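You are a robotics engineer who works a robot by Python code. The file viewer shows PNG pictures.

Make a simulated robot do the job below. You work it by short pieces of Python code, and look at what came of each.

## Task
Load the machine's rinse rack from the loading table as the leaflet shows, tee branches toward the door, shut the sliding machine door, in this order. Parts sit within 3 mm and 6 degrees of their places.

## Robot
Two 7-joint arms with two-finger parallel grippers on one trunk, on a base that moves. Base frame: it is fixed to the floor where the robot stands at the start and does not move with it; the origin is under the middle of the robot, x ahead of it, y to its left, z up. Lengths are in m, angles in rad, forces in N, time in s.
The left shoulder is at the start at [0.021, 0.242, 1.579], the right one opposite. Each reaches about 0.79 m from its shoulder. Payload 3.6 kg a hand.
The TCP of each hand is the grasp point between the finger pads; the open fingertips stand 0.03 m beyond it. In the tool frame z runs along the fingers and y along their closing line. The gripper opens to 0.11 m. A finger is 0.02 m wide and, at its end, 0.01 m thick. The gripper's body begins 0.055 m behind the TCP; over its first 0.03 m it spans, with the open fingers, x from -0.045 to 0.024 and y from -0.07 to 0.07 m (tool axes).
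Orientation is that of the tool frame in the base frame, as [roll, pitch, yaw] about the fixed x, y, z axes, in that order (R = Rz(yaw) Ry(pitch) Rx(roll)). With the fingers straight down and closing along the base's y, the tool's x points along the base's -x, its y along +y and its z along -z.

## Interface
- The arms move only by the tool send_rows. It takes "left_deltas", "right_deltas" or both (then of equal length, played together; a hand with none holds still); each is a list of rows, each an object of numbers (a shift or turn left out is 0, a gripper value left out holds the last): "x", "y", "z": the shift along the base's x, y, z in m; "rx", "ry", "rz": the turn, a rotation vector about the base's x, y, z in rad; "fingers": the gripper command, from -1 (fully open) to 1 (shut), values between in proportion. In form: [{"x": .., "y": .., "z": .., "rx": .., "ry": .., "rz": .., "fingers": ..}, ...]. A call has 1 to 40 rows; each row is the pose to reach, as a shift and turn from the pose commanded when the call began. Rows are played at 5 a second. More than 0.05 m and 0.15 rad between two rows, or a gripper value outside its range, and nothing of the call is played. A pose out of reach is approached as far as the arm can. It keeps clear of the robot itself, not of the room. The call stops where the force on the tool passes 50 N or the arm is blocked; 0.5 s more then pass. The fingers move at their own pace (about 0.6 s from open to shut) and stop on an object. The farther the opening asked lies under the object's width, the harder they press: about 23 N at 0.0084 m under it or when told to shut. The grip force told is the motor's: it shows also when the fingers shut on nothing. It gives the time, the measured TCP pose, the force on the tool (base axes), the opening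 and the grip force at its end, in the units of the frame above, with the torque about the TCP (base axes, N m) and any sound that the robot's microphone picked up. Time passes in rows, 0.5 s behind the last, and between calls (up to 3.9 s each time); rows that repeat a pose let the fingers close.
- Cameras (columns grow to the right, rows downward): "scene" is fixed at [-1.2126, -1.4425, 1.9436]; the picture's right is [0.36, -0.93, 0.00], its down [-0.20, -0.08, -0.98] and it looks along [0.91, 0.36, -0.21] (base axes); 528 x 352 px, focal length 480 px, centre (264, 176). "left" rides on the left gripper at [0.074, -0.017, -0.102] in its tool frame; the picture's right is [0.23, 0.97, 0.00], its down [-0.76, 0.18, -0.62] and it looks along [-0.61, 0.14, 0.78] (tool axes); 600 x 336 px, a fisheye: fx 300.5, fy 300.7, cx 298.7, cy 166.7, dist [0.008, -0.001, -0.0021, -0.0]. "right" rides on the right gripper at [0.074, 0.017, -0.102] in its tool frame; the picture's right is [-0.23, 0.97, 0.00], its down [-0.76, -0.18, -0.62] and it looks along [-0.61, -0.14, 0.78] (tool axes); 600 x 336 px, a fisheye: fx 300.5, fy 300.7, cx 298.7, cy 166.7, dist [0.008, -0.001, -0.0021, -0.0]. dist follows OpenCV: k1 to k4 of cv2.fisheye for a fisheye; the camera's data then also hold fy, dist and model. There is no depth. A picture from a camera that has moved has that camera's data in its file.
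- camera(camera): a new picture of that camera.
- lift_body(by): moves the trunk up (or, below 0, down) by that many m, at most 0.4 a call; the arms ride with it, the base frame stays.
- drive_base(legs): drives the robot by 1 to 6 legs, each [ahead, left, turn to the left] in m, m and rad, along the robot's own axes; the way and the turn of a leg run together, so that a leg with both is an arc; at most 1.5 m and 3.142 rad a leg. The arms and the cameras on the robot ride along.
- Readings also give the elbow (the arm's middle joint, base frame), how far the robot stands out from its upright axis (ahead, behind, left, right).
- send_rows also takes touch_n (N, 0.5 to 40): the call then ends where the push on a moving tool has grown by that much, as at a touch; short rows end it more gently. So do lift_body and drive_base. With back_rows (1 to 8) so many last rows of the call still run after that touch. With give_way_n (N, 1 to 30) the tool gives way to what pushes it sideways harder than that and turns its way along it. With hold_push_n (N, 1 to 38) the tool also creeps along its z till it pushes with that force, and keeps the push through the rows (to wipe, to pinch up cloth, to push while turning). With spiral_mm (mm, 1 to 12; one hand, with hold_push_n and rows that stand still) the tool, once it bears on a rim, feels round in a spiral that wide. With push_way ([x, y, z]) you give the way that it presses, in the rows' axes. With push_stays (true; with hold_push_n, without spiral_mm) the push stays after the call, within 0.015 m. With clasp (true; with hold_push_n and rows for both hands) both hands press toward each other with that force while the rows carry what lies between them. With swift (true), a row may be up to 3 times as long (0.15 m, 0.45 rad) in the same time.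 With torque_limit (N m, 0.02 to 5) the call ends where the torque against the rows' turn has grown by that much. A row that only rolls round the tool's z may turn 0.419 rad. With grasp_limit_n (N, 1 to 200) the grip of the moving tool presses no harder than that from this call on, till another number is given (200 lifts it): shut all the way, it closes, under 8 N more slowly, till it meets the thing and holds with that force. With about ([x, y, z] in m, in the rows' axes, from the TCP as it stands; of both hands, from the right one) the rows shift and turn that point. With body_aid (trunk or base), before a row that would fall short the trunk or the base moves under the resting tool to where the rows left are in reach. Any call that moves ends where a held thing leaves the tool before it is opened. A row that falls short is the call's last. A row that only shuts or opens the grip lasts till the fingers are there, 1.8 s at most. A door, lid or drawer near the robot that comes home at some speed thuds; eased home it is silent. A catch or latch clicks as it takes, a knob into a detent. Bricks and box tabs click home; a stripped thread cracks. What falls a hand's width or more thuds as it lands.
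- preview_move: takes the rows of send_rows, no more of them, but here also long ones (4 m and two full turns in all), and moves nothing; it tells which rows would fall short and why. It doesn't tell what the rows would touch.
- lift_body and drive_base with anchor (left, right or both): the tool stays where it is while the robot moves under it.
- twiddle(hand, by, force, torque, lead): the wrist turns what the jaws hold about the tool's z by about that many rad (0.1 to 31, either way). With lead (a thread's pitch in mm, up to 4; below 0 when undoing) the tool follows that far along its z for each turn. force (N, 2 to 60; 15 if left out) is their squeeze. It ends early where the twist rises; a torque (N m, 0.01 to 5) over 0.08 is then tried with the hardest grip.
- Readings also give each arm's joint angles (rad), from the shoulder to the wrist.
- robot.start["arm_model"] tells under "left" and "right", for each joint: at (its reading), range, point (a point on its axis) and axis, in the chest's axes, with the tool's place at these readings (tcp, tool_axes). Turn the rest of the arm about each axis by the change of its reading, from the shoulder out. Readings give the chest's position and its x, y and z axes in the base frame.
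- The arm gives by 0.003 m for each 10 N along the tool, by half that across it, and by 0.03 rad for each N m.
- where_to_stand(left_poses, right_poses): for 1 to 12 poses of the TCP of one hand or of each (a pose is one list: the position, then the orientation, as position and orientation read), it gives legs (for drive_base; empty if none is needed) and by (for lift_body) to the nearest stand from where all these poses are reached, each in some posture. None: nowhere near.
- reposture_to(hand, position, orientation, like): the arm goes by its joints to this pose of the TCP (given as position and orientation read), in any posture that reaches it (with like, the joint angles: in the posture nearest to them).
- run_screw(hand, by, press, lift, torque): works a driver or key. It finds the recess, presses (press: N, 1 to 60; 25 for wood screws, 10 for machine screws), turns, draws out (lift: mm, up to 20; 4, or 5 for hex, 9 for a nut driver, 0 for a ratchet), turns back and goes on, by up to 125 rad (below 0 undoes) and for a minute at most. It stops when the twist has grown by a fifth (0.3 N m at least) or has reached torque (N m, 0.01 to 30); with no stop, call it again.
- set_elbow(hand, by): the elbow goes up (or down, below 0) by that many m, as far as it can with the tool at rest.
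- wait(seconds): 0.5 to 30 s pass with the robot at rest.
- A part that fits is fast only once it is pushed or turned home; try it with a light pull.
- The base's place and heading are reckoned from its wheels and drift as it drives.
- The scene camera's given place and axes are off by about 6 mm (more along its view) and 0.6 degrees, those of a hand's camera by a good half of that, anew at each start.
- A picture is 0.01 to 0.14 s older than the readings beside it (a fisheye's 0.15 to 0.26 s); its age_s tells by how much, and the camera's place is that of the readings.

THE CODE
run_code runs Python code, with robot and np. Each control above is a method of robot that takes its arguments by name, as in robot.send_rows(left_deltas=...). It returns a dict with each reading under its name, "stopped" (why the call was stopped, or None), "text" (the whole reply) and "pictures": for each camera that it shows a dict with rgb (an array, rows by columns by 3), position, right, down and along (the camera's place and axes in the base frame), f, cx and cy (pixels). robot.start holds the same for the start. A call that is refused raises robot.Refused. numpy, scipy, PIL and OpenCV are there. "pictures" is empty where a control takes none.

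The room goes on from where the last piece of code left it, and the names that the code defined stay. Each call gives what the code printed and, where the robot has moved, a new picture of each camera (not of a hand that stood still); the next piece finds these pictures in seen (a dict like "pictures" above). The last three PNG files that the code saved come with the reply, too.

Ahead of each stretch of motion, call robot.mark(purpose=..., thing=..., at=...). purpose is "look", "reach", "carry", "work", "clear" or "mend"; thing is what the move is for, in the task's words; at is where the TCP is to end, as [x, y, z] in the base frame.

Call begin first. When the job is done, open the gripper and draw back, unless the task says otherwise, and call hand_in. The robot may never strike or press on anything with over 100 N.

Request:
begin()

```text
The code runs in /workdir/runs/start0.
clock: 0.0
left_position: [0.3773, 0.1593, 1.0865]
left_orientation: [3.14, 0.001, -3.14]
left_ft_force: [0.3, 0.4, 0.5]
left_moment: [0.0, 0.01, -0.02]
left_opening: 0.1099
left_grip_force: 0.1
left_joint angles: [0.15, -0.056, -0.162, 1.506, 0.661, -2.042, 0.852]
left_elbow: [0.0918, 0.2173, 1.2768]
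right_position: [0.3761, -0.164, 1.1086]
right_orientation: [3.141, 0.001, 3.139]
right_ft_force: [-0.3, -0.2, -0.2]
right_moment: [0.01, 0.01, -0.01]
right_opening: 0.1099
right_grip_force: 0.1
right_joint angles: [0.967, 0.564, -1.656, 1.587, -2.532, 1.426, -2.396]
right_elbow: [0.2513, -0.3856, 1.4197]
trunk travel left (down, up): [-0.692, 0.071]
robot x, y, heading: [-0.0001, 0.0005, 0.005]
stands out: [0.437, 0.271, 0.283, 0.464]
chest position: [-0.0022, -0.0137, 1.5806]
chest axes: [[1.0, 0.0, 0.0005], [0.0, 1.0, 0.0092], [-0.0005, -0.0092, 1.0]]
at 0 s; pictures: scene, right, left
```

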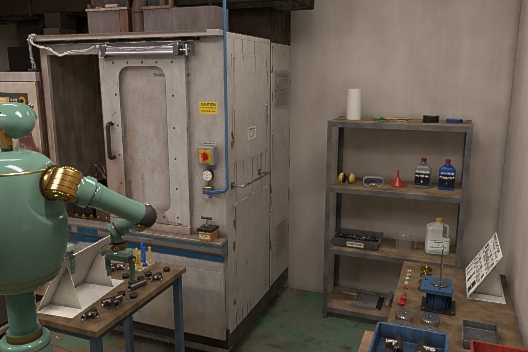

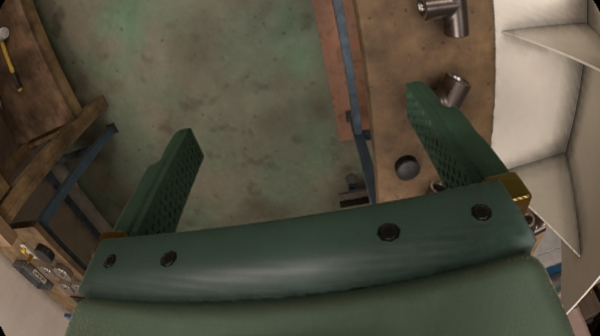

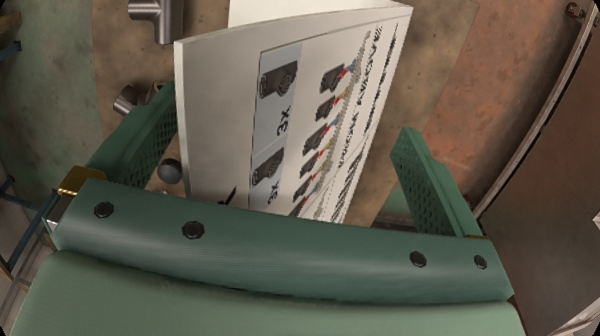

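```python
from PIL import Image
import json
S=robot.start
print(S.keys())
print(S['text'])
for k,p in S['pictures'].items():
    print(k,{a:(b if a!='rgb' else b.shape) for a,b in p.items()})
print(S['arm_model'])
def up(img,box=None,s=3,name='a.png'):
    im=Image.fromarray(img)
    if box: im=im.crop(box)
    im=im.resize((int(im.width*s),int(im.height*s)),Image.BICUBIC); im.save(name)
up(S['pictures']['scene']['rgb'],None,3,'s.png')
up(S['pictures']['scene']['rgb'],(20,200,240,352),6,'s2.png')
up(S['pictures']['left']['rgb'],None,2.5,'l.png')
```

```text
dict_keys(['stopped', 'text', 'clock', 'left_position', 'left_orientation', 'left_ft_force', 'left_moment', 'left_opening', 'left_grip_force', 'left_joint angles', 'left_elbow', 'right_position', 'right_orientation', 'right_ft_force', 'right_moment', 'right_opening', 'right_grip_force', 'right_joint angles', 'right_elbow', 'trunk travel left (down, up)', 'robot x, y, heading', 'stands out', 'chest position', 'chest axes', 'pictures', 'arm_model'])
clock: 0.0
left_position: [0.3773, 0.1593, 1.0865]
left_orientation: [3.14, 0.001, -3.14]
left_ft_force: [0.3, 0.4, 0.5]
left_moment: [0.0, 0.01, -0.02]
left_opening: 0.1099
left_grip_force: 0.1
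left_joint angles: [0.15, -0.056, -0.162, 1.506, 0.661, -2.042, 0.852]
left_elbow: [0.0918, 0.2173, 1.2768]
right_position: [0.3761, -0.164, 1.1086]
right_orientation: [3.141, 0.001, 3.139]
right_ft_force: [-0.3, -0.2, -0.2]
right_moment: [0.01, 0.01, -0.01]
right_opening: 0.1099
right_grip_force: 0.1
right_joint angles: [0.967, 0.564, -1.656, 1.587, -2.532, 1.426, -2.396]
right_elbow: [0.2513, -0.3856, 1.4197]
trunk travel left (down, up): [-0.692, 0.071]
robot x, y, heading: [-0.0001, 0.0005, 0.005]
stands out: [0.437, 0.271, 0.283, 0.464]
chest position: [-0.0022, -0.0137, 1.5806]
chest axes: [[1.0, 0.0, 0.0005], [0.0, 1.0, 0.0092], [-0.0005, -0.0092, 1.0]]
scene {'position': array([-1.2126, -1.4425,  1.9436]), 'right': array([ 0.3648, -0.9311,  0.    ]), 'down': array([-0.1984, -0.0777, -0.977 ]), 'along': array([ 0.9097,  0.3565, -0.2131]), 'f': 480.0, 'cx': 264.0, 'cy': 176.0, 'age_s': 0.066, 'rgb': (352, 528, 3)}
right {'position': array([ 0.3029, -0.1487,  1.2104]), 'right': array([ 0.2257,  0.9741, -0.    ]), 'down': array([ 0.7617, -0.1765,  0.6234]), 'along': array([ 0.6074, -0.1407, -0.7818]), 'f': 300.5, 'cx': 298.7, 'cy': 166.7, 'fy': 300.7, 'dist': array([ 0.008 , -0.001 , -0.0021, -0.    ]), 'model': 'fisheye', 'age_s': 0.229, 'rgb': (336, 600, 3)}
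left {'position': array([0.3028, 0.1412, 1.1864]), 'right': array([-0.2269,  0.9739,  0.0013]), 'down': array([0.7612, 0.1765, 0.624 ]), 'along': array([ 0.6075,  0.1427, -0.7814]), 'f': 300.5, 'cx': 298.7, 'cy': 166.7, 'fy': 300.7, 'dist': array([ 0.008 , -0.001 , -0.0021, -0.    ]), 'model': 'fisheye', 'age_s': 0.159, 'rgb': (336, 600, 3)}
{'left': {'at': [0.14975, -0.05655, -0.16284, 1.50674, 0.66131, -2.04221, 0.85242], 'range': [[-1.15192, 2.96706], [-0.40143, 2.56563], [-2.56563, 2.56563], [0.03491, 2.51327], [-2.86234, 2.86234], [-2.86234, 2.86234], [-3.00197, 3.00197]], 'point': [[0.0229, 0.1882, -0.0027], [0.0229, 0.2563, -0.0034], [0.0367, 0.2501, -0.0958], [0.0972, 0.2311, -0.3068], [0.1902, 0.2144, -0.3272], [0.3825, 0.1822, -0.3092], [0.3825, 0.1813, -0.3641]], 'axis': [[0.0, -1.0, 0.0092], [0.9891, 0.0014, 0.1474], [-0.1471, 0.0656, 0.9869], [-0.1685, -0.9849, 0.0403], [-0.9821, 0.1642, -0.0924], [-0.6512, -0.5616, 0.5104], [0.0008, 0.0171, 0.9999]], 'slides': [False, False, False, False, False, False, False], 'tcp': [0.3824, 0.179, -0.4991], 'tool_axes': [[-1.0, -0.0004, 0.0008], [-0.0004, 0.9999, -0.0171], [-0.0008, -0.0171, -0.9999]]}, 'right': {'at': [0.96744, 0.56287, -1.65719, 1.58581, -2.53177, 1.42524, -2.39564], 'range': [[-1.15192, 2.96706], [-0.40143, 2.56563], [-2.56563, 2.56563], [0.03491, 2.51327], [-2.86234, 2.86234], [-2.86234, 2.86234], [-3.00197, 3.00197]], 'point': [[0.0229, -0.1591, 0.0005], [0.0229, -0.2271, 0.0011], [0.088, -0.2775, -0.0435], [0.2512, -0.3705, -0.1586], [0.3065, -0.3078, -0.2071], [0.3805, -0.1419, -0.2803], [0.3804, -0.1429, -0.3353]], 'axis': [[0.0, -1.0, 0.0092], [-0.5689, -0.0076, -0.8224], [0.6955, -0.5381, -0.4761], [0.6046, 0.0803, 0.7925], [0.3777, 0.847, -0.374], [-0.5881, 0.6273, -0.5106], [-0.0008, -0.0173,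 -0.9999]], 'slides': [False, False, False, False, False, False, False], 'tcp': [0.3803, -0.1452, -0.4703], 'tool_axes': [[-1.0, 0.0, 0.0008], [0.0, 0.9999, -0.0173], [-0.0008, -0.0173, -0.9999]]}}
at 0 s; pictures: s.png, s2.png, l.png
```

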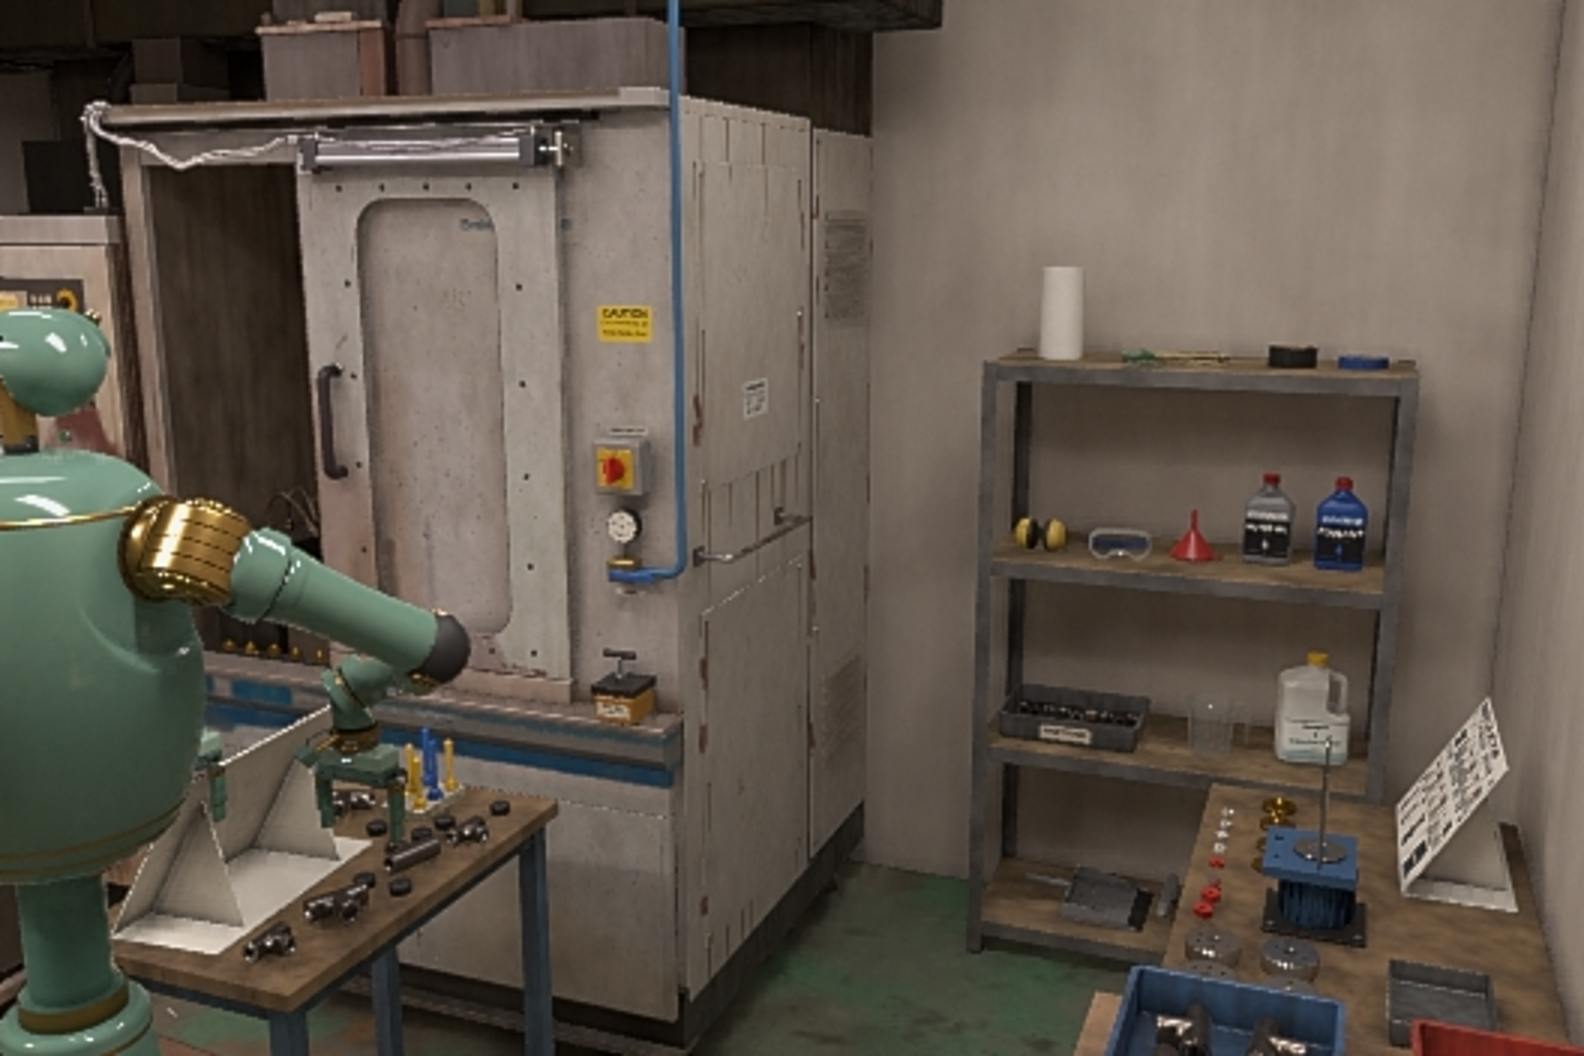

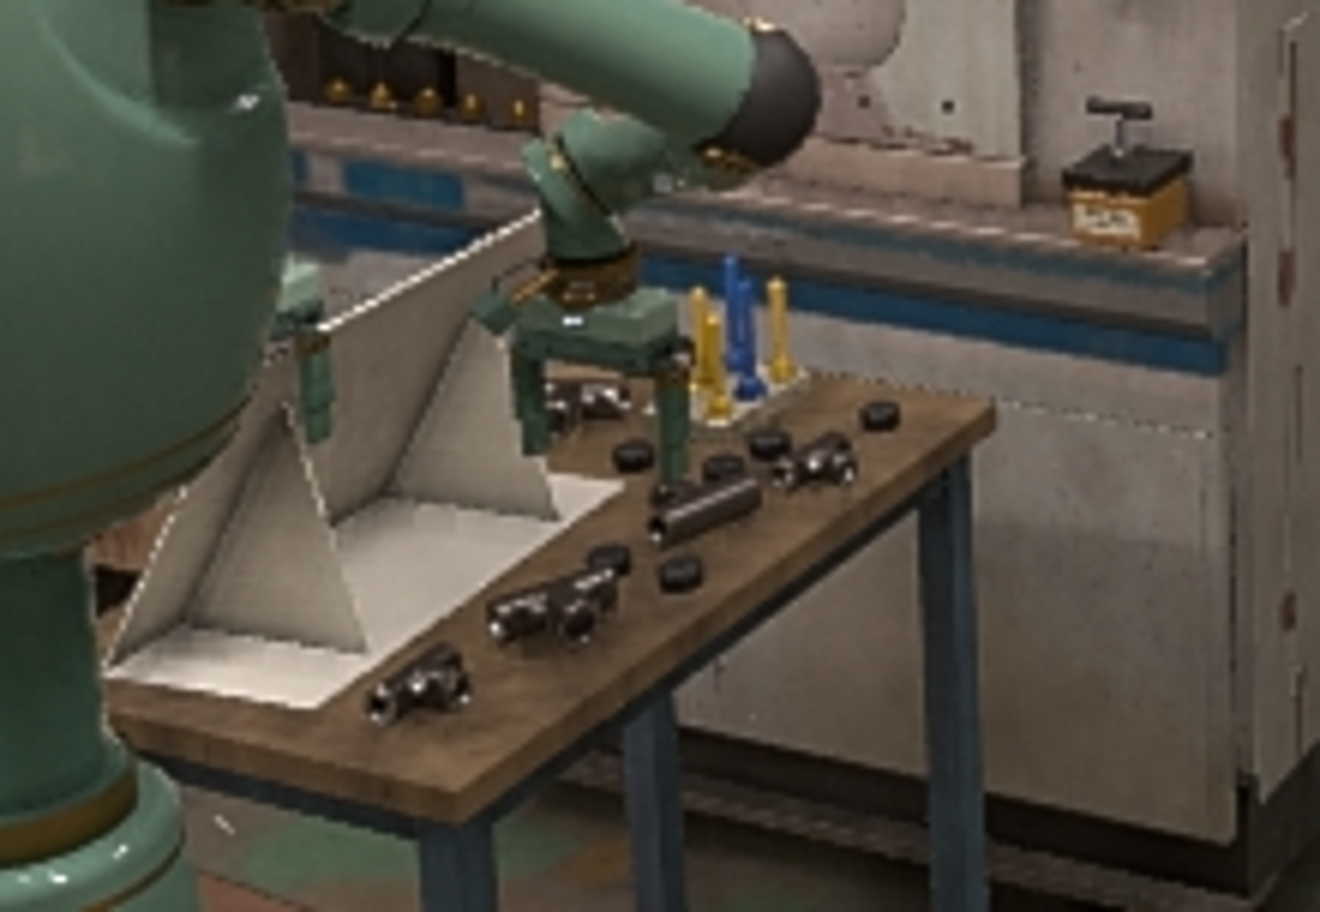

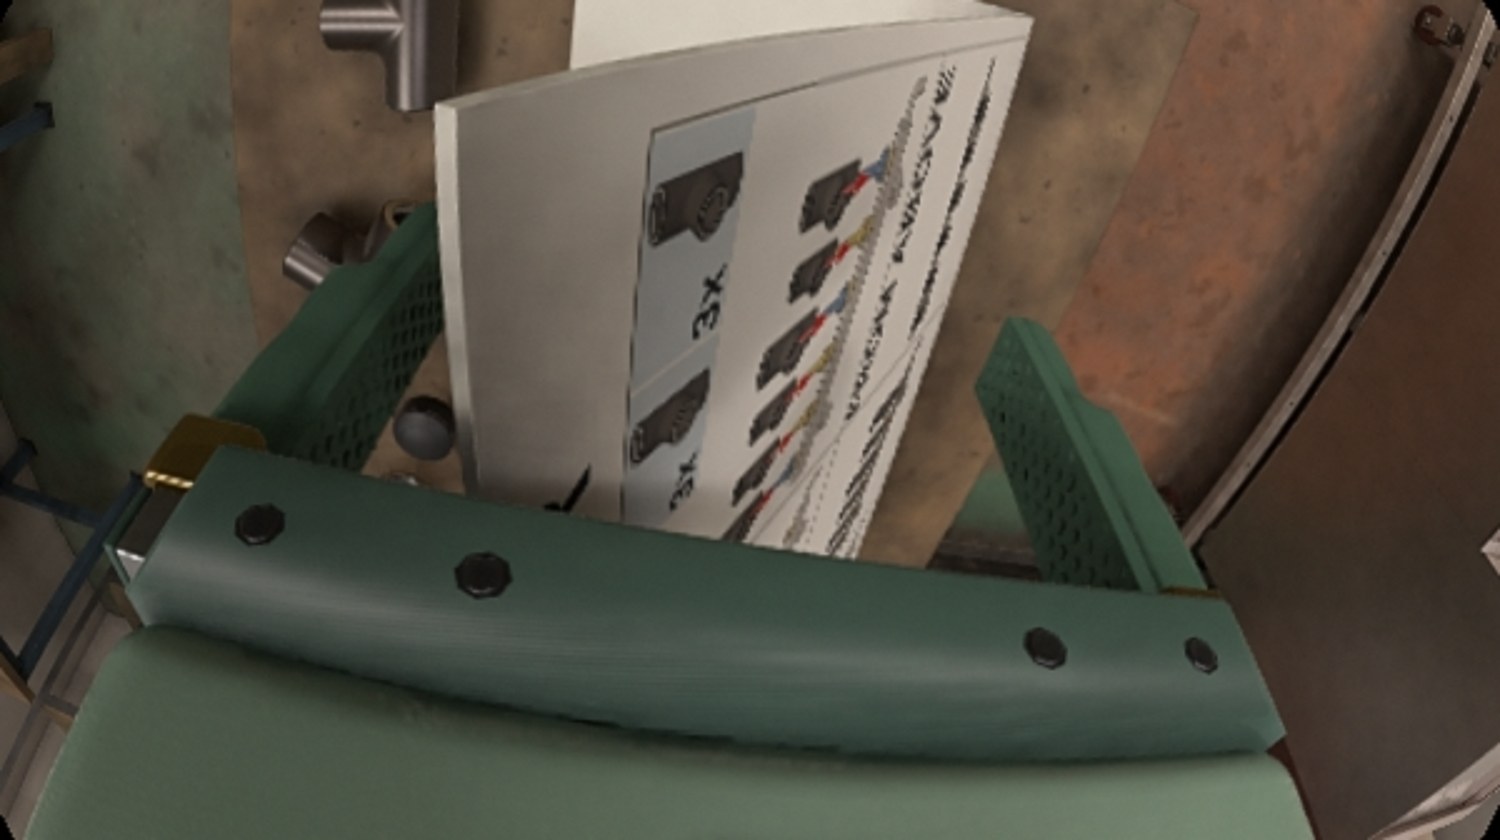

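```python
import cv2
from scipy.spatial.transform import Rotation as Rot
def ray(p,u,v):
    u=np.asarray(u,float);v=np.asarray(v,float)
    x=(u-p['cx'])/p['f']; y=(v-p['cy'])/p.get('fy',p['f'])
    if p.get('model')=='fisheye':
        td=np.hypot(x,y); th=td.copy(); k=p['dist']
        for _ in range(8):
            th=td/(1+k[0]*th**2+k[1]*th**4+k[2]*th**6+k[3]*th**8)
        s=np.where(td>1e-9,np.sin(th)/np.maximum(td,1e-9),1)
        c=np.stack([x*s,y*s,np.cos(th)],-1)
    else:
        c=np.stack([x,y,np.ones_like(x)],-1)
    d=c@np.array([p['right'],p['down'],p['along']])
    return d/np.linalg.norm(d,axis=-1,keepdims=True)
def proj(p,P):
    c=(np.asarray(P,float)-p['position'])@np.array([p['right'],p['down'],p['along']]).T
    if p.get('model')=='fisheye':
        r=np.hypot(c[...,0],c[...,1]); th=np.arctan2(r,c[...,2]); k=p['dist']
        td=th*(1+k[0]*th**2+k[1]*th**4+k[2]*th**6+k[3]*th**8)
        td=np.where(th>1.5,10,td)
        s=td/np.maximum(r,1e-9)
        return np.stack([p['cx']+p['f']*c[...,0]*s,p['cy']+p['fy']*c[...,1]*s],-1)
    return np.stack([p['cx']+p['f']*c[...,0]/c[...,2],p['cy']+p['f']*c[...,1]/c[...,2]],-1)
def onplane(p,u,v,val,ax=2):
    d=ray(p,u,v); t=(val-p['position'][ax])/d[...,ax]
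    return p['position']+d*np.asarray(t)[...,None]
def tri(obs):
    A=np.zeros((3,3));b=np.zeros(3)
    for p,u,v in obs:
        d=ray(p,u,v);M=np.eye(3)-np.outer(d,d);A+=M;b+=M@p['position']
    X=np.linalg.solve(A,b)
    return X,[np.round(proj(p,X)-[u,v],1) for p,u,v in obs]
def warp(p,O,U,V,w,h,name=None,interp=cv2.INTER_CUBIC):
    # pixel (i,j) -> O+i*U+j*V
    ii,jj=np.meshgrid(np.arange(w),np.arange(h))
    P=np.asarray(O)+ii[...,None]*np.asarray(U)+jj[...,None]*np.asarray(V)
    uv=proj(p,P).astype(np.float32)
    out=cv2.remap(p['rgb'],uv[...,0],uv[...,1],interp)
    if name: Image.fromarray(out).save(name)
    return out
def topview(p,z,x0,x1,y0,y1,res=0.001,name=None,grid=0.05):
    # up = +x, left = +y
    w=int((y1-y0)/res);h=int((x1-x0)/res)
    out=warp(p,[x1,y1,z],[0,-res,0],[-res,0,0],w,h).copy()
    if grid:
        for x in np.arange(np.ceil(x0/grid)*grid,x1,grid):
            j=int(round((x1-x)/res)); cv2.line(out,(0,j),(12,j),(0,255,255),1); cv2.putText(out,'%.2f'%x,(14,j+4),0,0.4,(0,255,255),1)
            for y in np.arange(np.ceil(y0/grid)*grid,y1,grid):
                i=int(round((y1-y)/res)); cv2.drawMarker(out,(i,j),(0,255,255),cv2.MARKER_CROSS,5,1)
        for y in np.arange(np.ceil(y0/grid)*grid,y1,grid):
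            i=int(round((y1-y)/res)); cv2.putText(out,'%.2f'%y,(i-14,12),0,0.4,(0,255,255),1)
    if name: Image.fromarray(out).save(name)
    return out
P0=S['pictures']
sc=P0['scene']
up(P0['right']['rgb'],None,2.5,'r.png')
# cap seen in both hands
print(tri([(P0['left'],169.5,171),(P0['right'],407,167)]))
for z in (0.7,0.75,0.8,0.85,0.9):
    print(z,[np.round(onplane(sc,u,v,z),3) for u,v in [(185.5,266.5),(96,332),(133,295),(133.5,296)]])
print('floor',[np.round(onplane(sc,u,v,0),3) for u,v in [(229,350),(288,285),(324,316)]])
```

```text
(array([ 0.69394322, -0.02123196,  0.76908278]), [array([0. , 0.2]), array([-0.1, -0.2])])
0.7 [array([1.331, 0.104, 0.7  ]), array([0.469, 0.098, 0.7  ]), array([0.866, 0.173, 0.7  ]), array([0.856, 0.162, 0.7  ])]
0.75 [array([1.229, 0.042, 0.75 ]), array([0.401, 0.036, 0.75 ]), array([0.782, 0.108, 0.75 ]), array([0.773, 0.098, 0.75 ])]
0.8 [array([ 1.126, -0.02 ,  0.8  ]), array([ 0.334, -0.026,  0.8  ]), array([0.699, 0.043, 0.8  ]), array([0.69 , 0.033, 0.8  ])]
0.85 [array([ 1.024, -0.082,  0.85 ]), array([ 0.266, -0.088,  0.85 ]), array([ 0.615, -0.022,  0.85 ]), array([ 0.607, -0.031,  0.85 ])]
0.9 [array([ 0.922, -0.145,  0.9  ]), array([ 0.199, -0.15 ,  0.9  ]), array([ 0.532, -0.087,  0.9  ]), array([ 0.524, -0.096,  0.9  ])]
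floor [array([ 1.567, -0.085,  0.   ]), array([ 2.733, -0.136,  0.   ]), array([ 2.29 , -0.594,  0.   ])]
at 0 s; pictures: r.png
```

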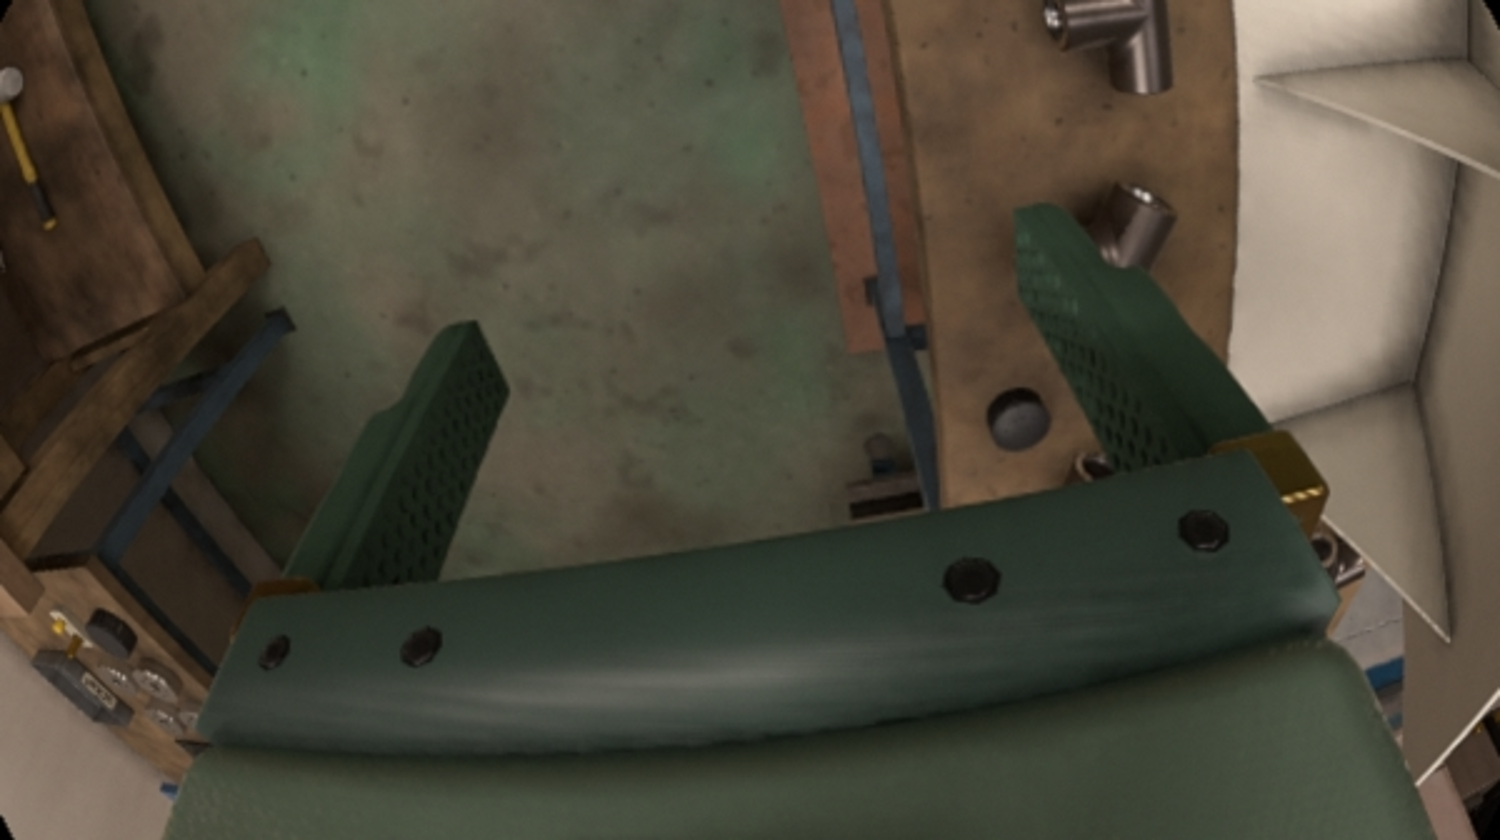

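```python
print(tri([(P0['left'],163,43),(P0['right'],457,37)]))
a=[topview(P0[k],0.8,0.25,1.2,-0.15,0.55,0.0015) for k in ('scene','right','left')]
Image.fromarray(np.hstack(a)).save('t.png')
a=[topview(P0[k],0.85,0.25,1.2,-0.15,0.55,0.0015) for k in ('scene','right','left')]
Image.fromarray(np.hstack(a)).save('t2.png')
```

```text
(array([0.40778738, 0.01644453, 0.88375145]), [array([-0.2,  1.5]), array([-0.2, -1.3])])
at 0 s; pictures: t.png, t2.png
```

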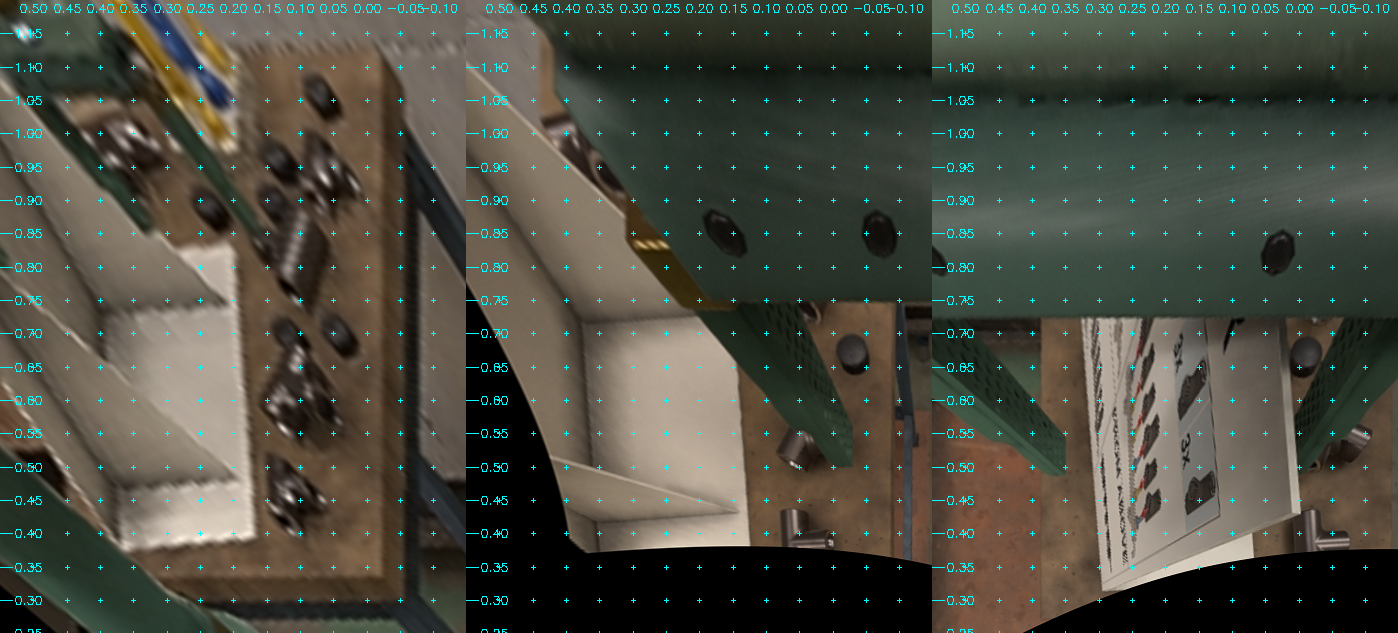

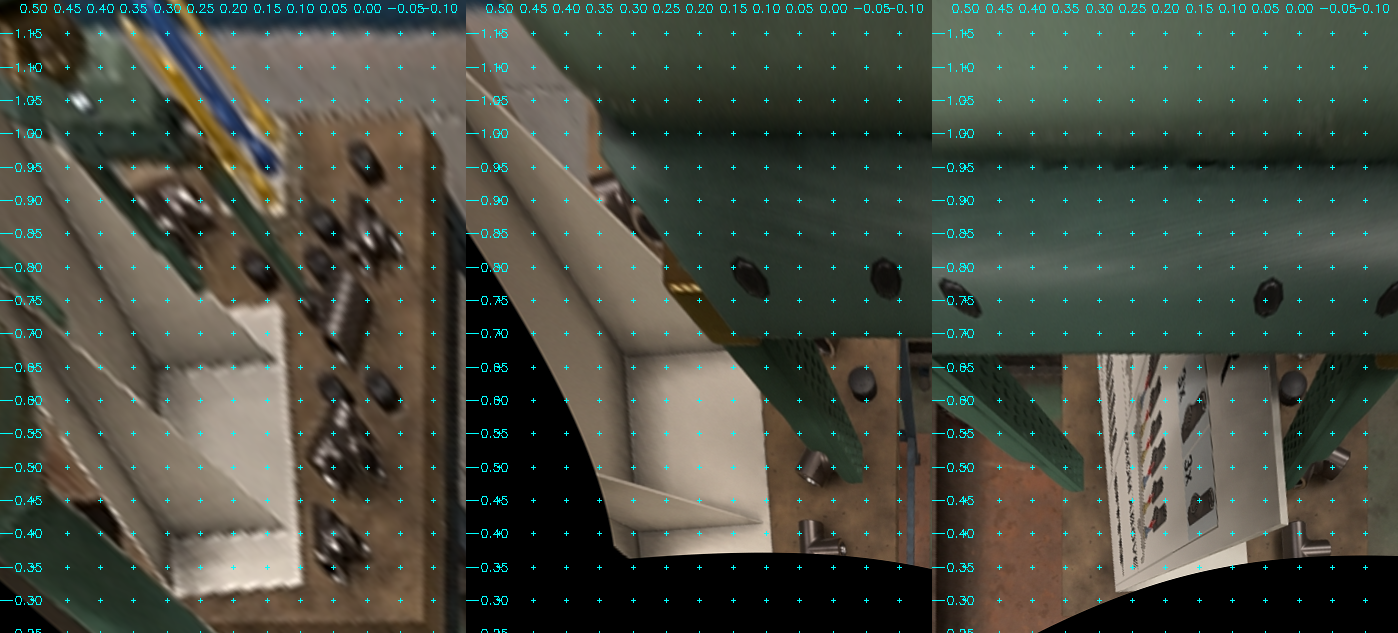

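```python
def frontview(p,x,y0,y1,z0,z1,res=0.002,name=None,grid=0.1):
    w=int((y1-y0)/res);h=int((z1-z0)/res)
    out=warp(p,[x,y1,z1],[0,-res,0],[0,0,-res],w,h).copy()
    if grid:
        for z in np.arange(np.ceil(z0/grid)*grid,z1,grid):
            j=int(round((z1-z)/res)); cv2.putText(out,'%.2f'%z,(2,j+4),0,0.4,(0,255,255),1)
            for y in np.arange(np.ceil(y0/grid)*grid,y1,grid):
                i=int(round((y1-y)/res)); cv2.drawMarker(out,(i,j),(0,255,255),cv2.MARKER_CROSS,5,1)
        for y in np.arange(np.ceil(y0/grid)*grid,y1,grid):
            i=int(round((y1-y)/res)); cv2.putText(out,'%.2f'%y,(i-14,12),0,0.4,(0,255,255),1)
    if name: Image.fromarray(out).save(name)
    return out
frontview(sc,1.5,-0.3,2.0,0,2.3,0.002,'f.png')
a=[topview(P0[k],0.0,-0.2,2.0,-1.2,1.8,0.004,grid=0.2) for k in ('right','left')]
Image.fromarray(np.hstack(a)).save('t.png')
L=P0['left']
print(onplane(L,412,7,0.86),onplane(L,180,42,0.1,1), onplane(L,180,42,0.105,1), onplane(L,180,42,0.09,1))
print(tri([(L,178,42),(sc,67,262)]))
print(tri([(P0['right'],1500/2.5,690/2.5),(sc,110,235)]))
```

```text
[0.31302726 0.27024952 0.86      ] [0.34206025 0.1        1.06738831] [0.33729565 0.105      1.08183148] [0.35158943 0.09       1.03850198]
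(array([0.33282428, 0.11069228, 1.11086991]), [array([-13.6,  15.8]), array([-1.2,  0.8])])
(array([0.59080901, 0.09924132, 1.14494902]), [array([-10.5,  18.6]), array([-4.1,  2.6])])
at 0 s; pictures: f.png, t.png
```

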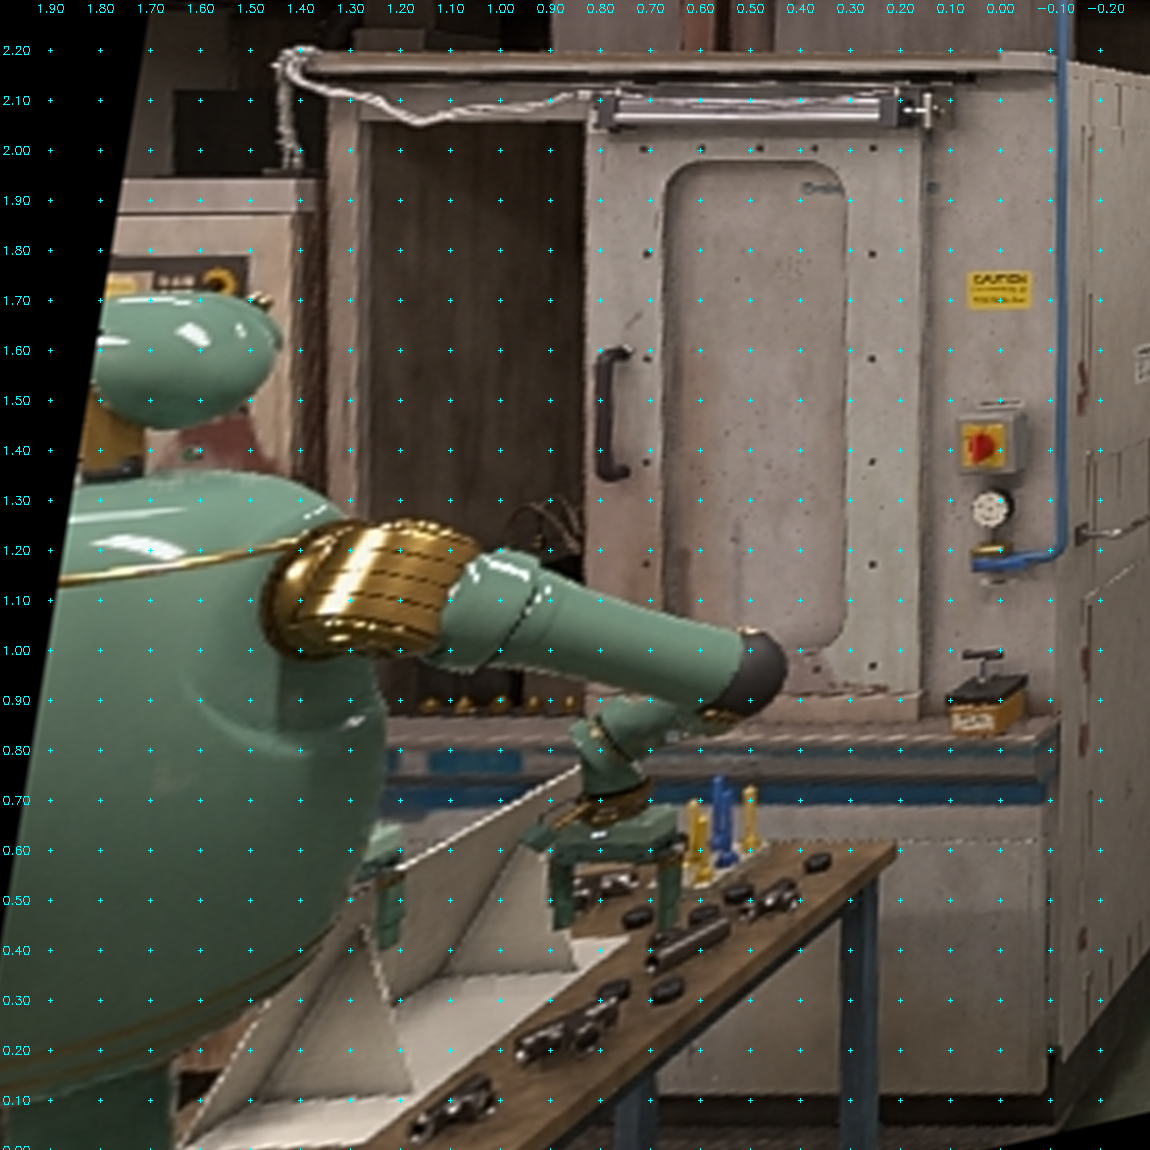

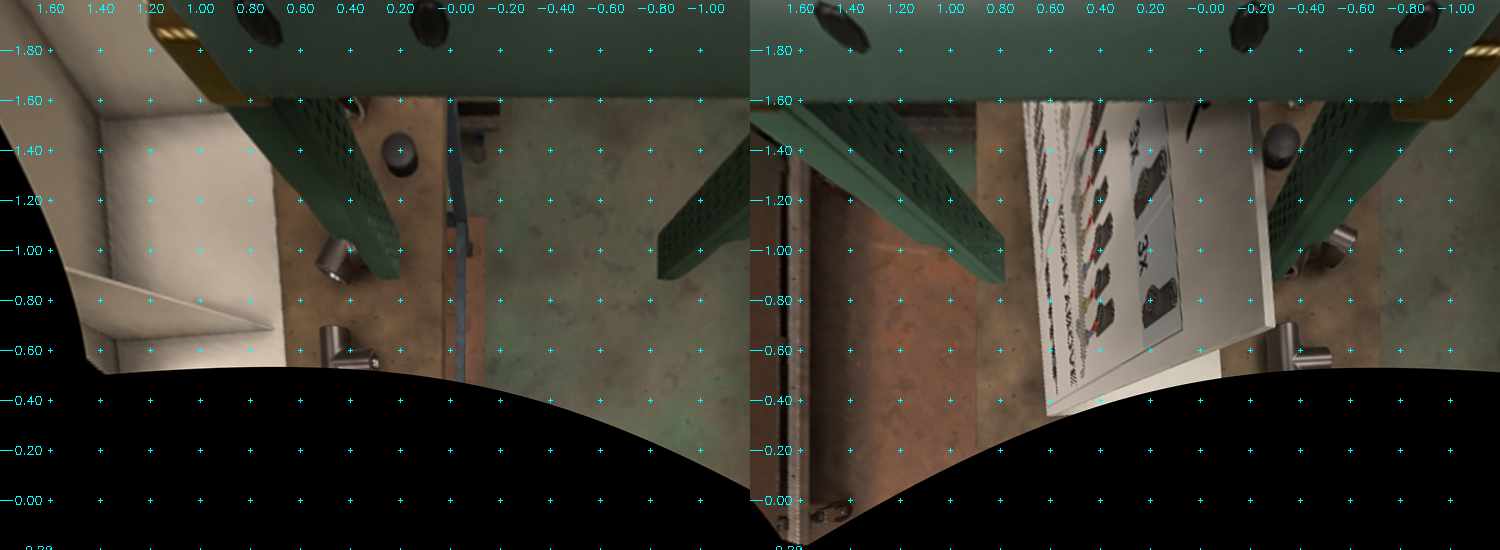

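```python
n=np.cross(ray(sc,20+325/6,200+328/6),ray(sc,20+540/6,200+213/6))
for uv in [(176,42),(181,42),(183,130),(188,190)]:
    d=ray(L,*uv); t=((sc['position']-L['position'])@n)/(d@n); print(L['position']+t*d)
R0=P0['right']
n2=np.cross(ray(R0,1500/2.5,690/2.5),ray(R0,1418/2.5,783/2.5))
for uv in [(176,42),(183,130)]:
    d=ray(L,*uv); t=((R0['position']-L['position'])@n2)/(d@n2); print(L['position']+t*d)
top=np.array([0.335,0.11,1.095]);bot=np.array([0.313,0.27,0.86])
V=(bot-top);V[0]=0;V/=np.linalg.norm(V)
warp(L,[0.75,0.11,1.095]-V*0.02,[-0.0004,0,0],V*0.0004,1150,820,'lf.png');
```

```text
[0.3239364  0.11817412 1.1226811 ]
[0.32397865 0.11918634 1.12210992]
[0.34755919 0.12064521 1.12224168]
[0.3691109  0.12199626 1.1223521 ]
[0.32322118 0.11895327 1.12483722]
[0.34580168 0.12145231 1.12476092]
at 0 s; pictures: lf.png
```

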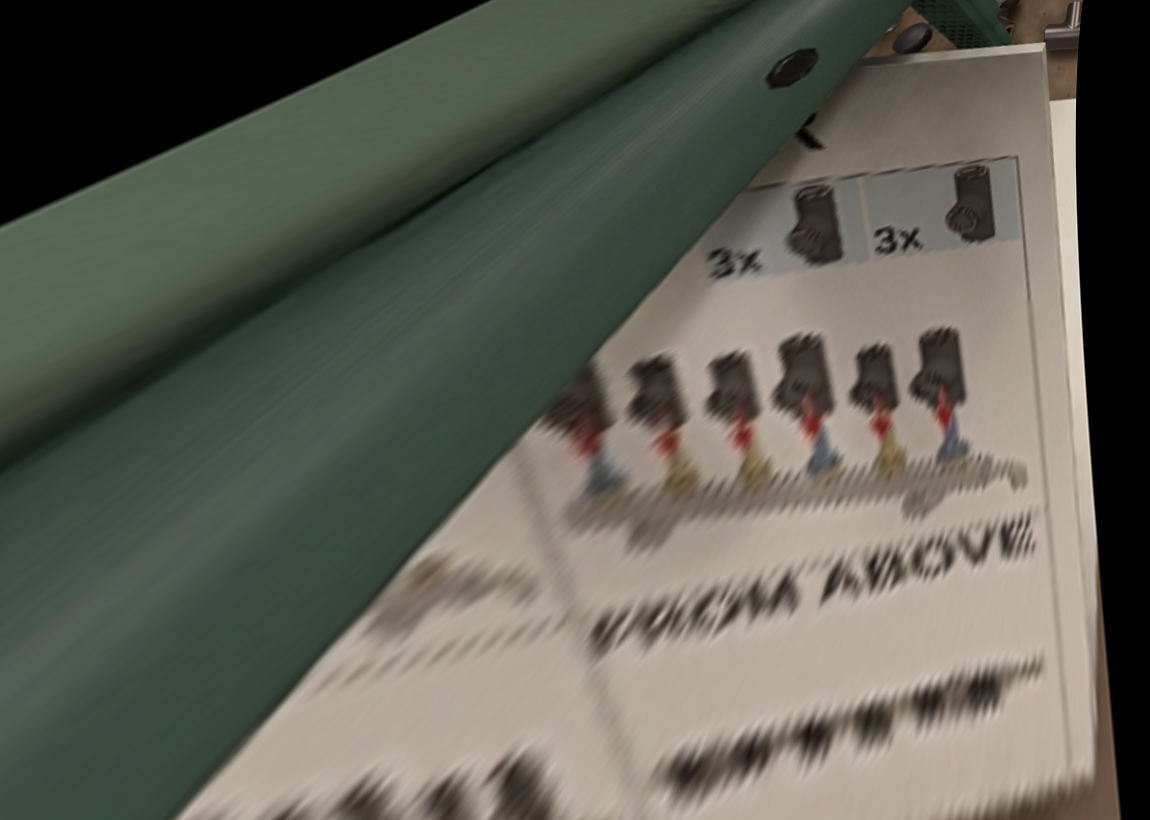

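```python
from scipy.spatial.transform import Slerp
ST=dict(S)
def upd(r):
    global ST
    ST.update({k:v for k,v in r.items() if k!='pictures'})
    return r
def pose(h):
    return np.array(ST[h+'_position'],float),Rot.from_euler('xyz',ST[h+'_orientation'])
def Rzy(z,x):
    z=np.array(z,float);z/=np.linalg.norm(z);x=np.array(x,float);x=x-z*(x@z);x/=np.linalg.norm(x)
    return Rot.from_matrix(np.array([x,np.cross(z,x),z]).T)
DOWN=Rzy([0,0,-1],[-1,0,0])
def RZ(d): return Rot.from_euler('z',d,degrees=True)
def RY(d): return Rot.from_euler('y',d,degrees=True)
def RX(d): return Rot.from_euler('x',d,degrees=True)
def path(h,wps,step=0.04,astep=0.13,start=None):
    # wps: (pos,R,fingers or None[,step]) -> absolute poses
    p,R=start or pose(h); out=[]
    for w in wps:
        q=p if w[0] is None else np.array(w[0],float); Q=R if w[1] is None else w[1]
        f=w[2] if len(w)>2 else None; st=w[3] if len(w)>3 else step
        n=int(max(1,np.ceil(np.linalg.norm(q-p)/st),np.ceil((Q*R.inv()).magnitude()/astep)))
        rv=(Q*R.inv()).as_rotvec()
        for i in range(1,n+1):
            out.append((p+(q-p)*i/n,Rot.from_rotvec(rv*i/n)*R,f))
        p,R=q,Q
    return out
def torows(h,ps,start=None):
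    p,R=start or pose(h); rows=[]
    for q,Q,f in ps:
        d=q-p; rv=(Q*R.inv()).as_rotvec()
        r=dict(zip(['x','y','z','rx','ry','rz'],map(float,list(d)+list(rv))))
        if f is not None: r['fingers']=float(f)
        rows.append(r)
    return rows
def brief(r,hs=('left','right')):
    print('t',r.get('clock'),'stopped:',r.get('stopped'),'base',r.get('robot x, y, heading'),'chest',r.get('chest position'))
    for h in hs:
        if h+'_position' in r: print(' ',h,r[h+'_position'],r[h+'_orientation'],'F',r[h+'_ft_force'],'M',r[h+'_moment'],'open',r[h+'_opening'],r[h+'_grip_force'],'q',r[h+'_joint angles'],'elb',r[h+'_elbow'])
    for l in r['text'].split('\n'):
        if not any(l.startswith(k) for k in ('left_','right_','clock','trunk travel','robot x','stands out','chest')): print('  |',l)
def build(left=None,right=None,**k):
    a={}
    if left: a['left_deltas']=torows('left',path('left',left,**k))
    if right: a['right_deltas']=torows('right',path('right',right,**k))
    n=max(len(v) for v in a.values())
    for v in a.values():
        while len(v)<n: v.append(dict(v[-1]))
    return a
def prev(left=None,right=None,**k):
    r=robot.preview_move(**build(left,right,**k)); print(r['text']); return r
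def move(left=None,right=None,step=0.04,astep=0.13,**kw):
    r=upd(robot.send_rows(**build(left,right,step=step,astep=astep),**kw)); brief(r,[h for h,w in (('left',left),('right',right)) if w]); return r
CAM={'left':np.array([0.074,-0.017,-0.102]),'right':np.array([0.074,0.017,-0.102])}
R1=RZ(-15)*RY(-35)*DOWN
R2=RZ(-98)*RY(-27)*DOWN
p2=np.array([0.52,0.53,1.24])-R2.apply(CAM['left']); print(p2,R1.apply([0,0,1]),R2.apply([0,0,1]))
pl=pose('left')[0]
W1=[(pl+[0,0.008,0.10],None),([0.45,0.36,1.25],R1)]
W2=[(p2,R2)]
prev(W1+W2)
```

```text
[0.52121356 0.41648487 1.18271263] [ 0.55403229 -0.14845251 -0.81915204] [-0.06318327 -0.4495723  -0.89100652]
left hand would fall short: row 21 (row 21: the arm is stretched; short by 0.01 m and 0.122 rad; the last pose is in reach with the trunk moved by -0.05 m; with body_aid the robot looks for a place from which the rows are in reach)
at 0 s; pictures: scene
```

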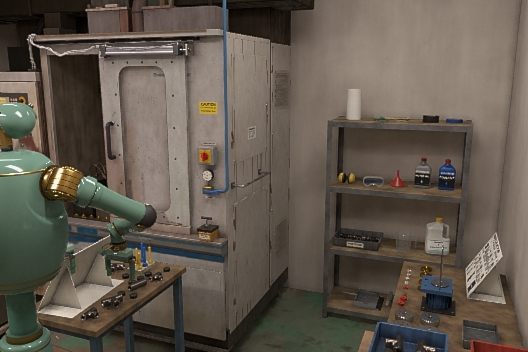

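```python
R1=RZ(5)*RY(-48)*DOWN
W1=[(pl+[0,0.008,0.10],None),([0.47,0.42,1.27],R1)]
p2=np.array([0.48,0.42,1.20]);R2=RZ(-92)*RY(-25)*DOWN
r=prev(W1+[(p2,R2)])
if 'fall short' not in r['text']:
    robot.mark(purpose='look',thing='leaflet',at=list(p2))
    move(W1)
```

```text
every row is in reach
t 3.3 stopped: None base [-0.0003, 0.0005, 0.005] chest [-0.0032, -0.0133, 1.5791]
  left [0.4688, 0.4219, 1.2714] [3.141, 0.84, -3.054] F [-0.5, -0.2, -0.1] M [0.0, 0.05, 0.0] open 0.1099 0.1 q [-0.01, 0.766, 0.007, 1.864, 0.846, -1.14, 0.656] elb [0.0483, 0.4614, 1.3553]
  | left joints allow a turn about the tool's z of: [4.363, -3.316]
at 3 s; pictures: scene, left
```

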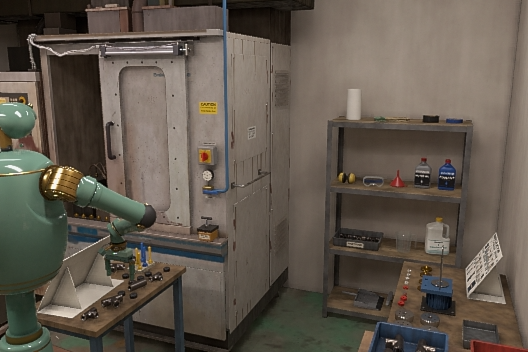

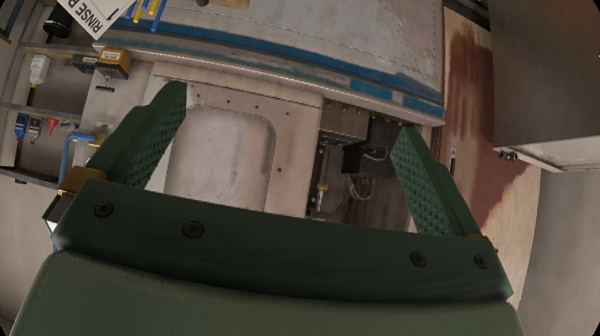

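```python
L1=seen['left']; print({a:b for a,b in L1.items() if a!='rgb'})
move([(p2,R2)])
Image.fromarray(L1['rgb'][::-1,::-1]).resize((1500,840),Image.BICUBIC).save('l1.png')
L2=robot.camera(camera='left')['pictures']['left']
V=np.array([0,0.15,-0.263]);V/=np.linalg.norm(V)
warp(L2,np.array([0.78,0.125,1.123])-V*0.02,[-0.0004,0,0],V*0.0004,1250,880,'lf.png');
```

```text
{'position': array([0.3458, 0.3932, 1.2822]), 'right': array([-0.2349,  0.9572, -0.1691]), 'down': array([0.0312, 0.1813, 0.983 ]), 'along': array([ 0.9715,  0.2257, -0.0726]), 'f': 300.5, 'cx': 298.7, 'cy': 166.7, 'fy': 300.7, 'dist': array([ 0.008 , -0.001 , -0.0021, -0.    ]), 'model': 'fisheye', 'age_s': 0.166}
t 6.6 stopped: None base [-0.0002, 0.0005, 0.005] chest [-0.0023, -0.0144, 1.5793]
  left [0.4812, 0.417, 1.1994] [3.14, 0.438, 1.53] F [-0.9, 0.2, -0.3] M [-0.03, 0.03, 0.0] open 0.1099 0.1 q [0.784, 0.7, -0.527, 0.764, 1.897, -1.895, -1.237] elb [0.2128, 0.4337, 1.4167]
  | left joints allow a turn about the tool's z of: [1.745, -4.189]
at 7 s; pictures: scene, left, l1.png, lf.png
```

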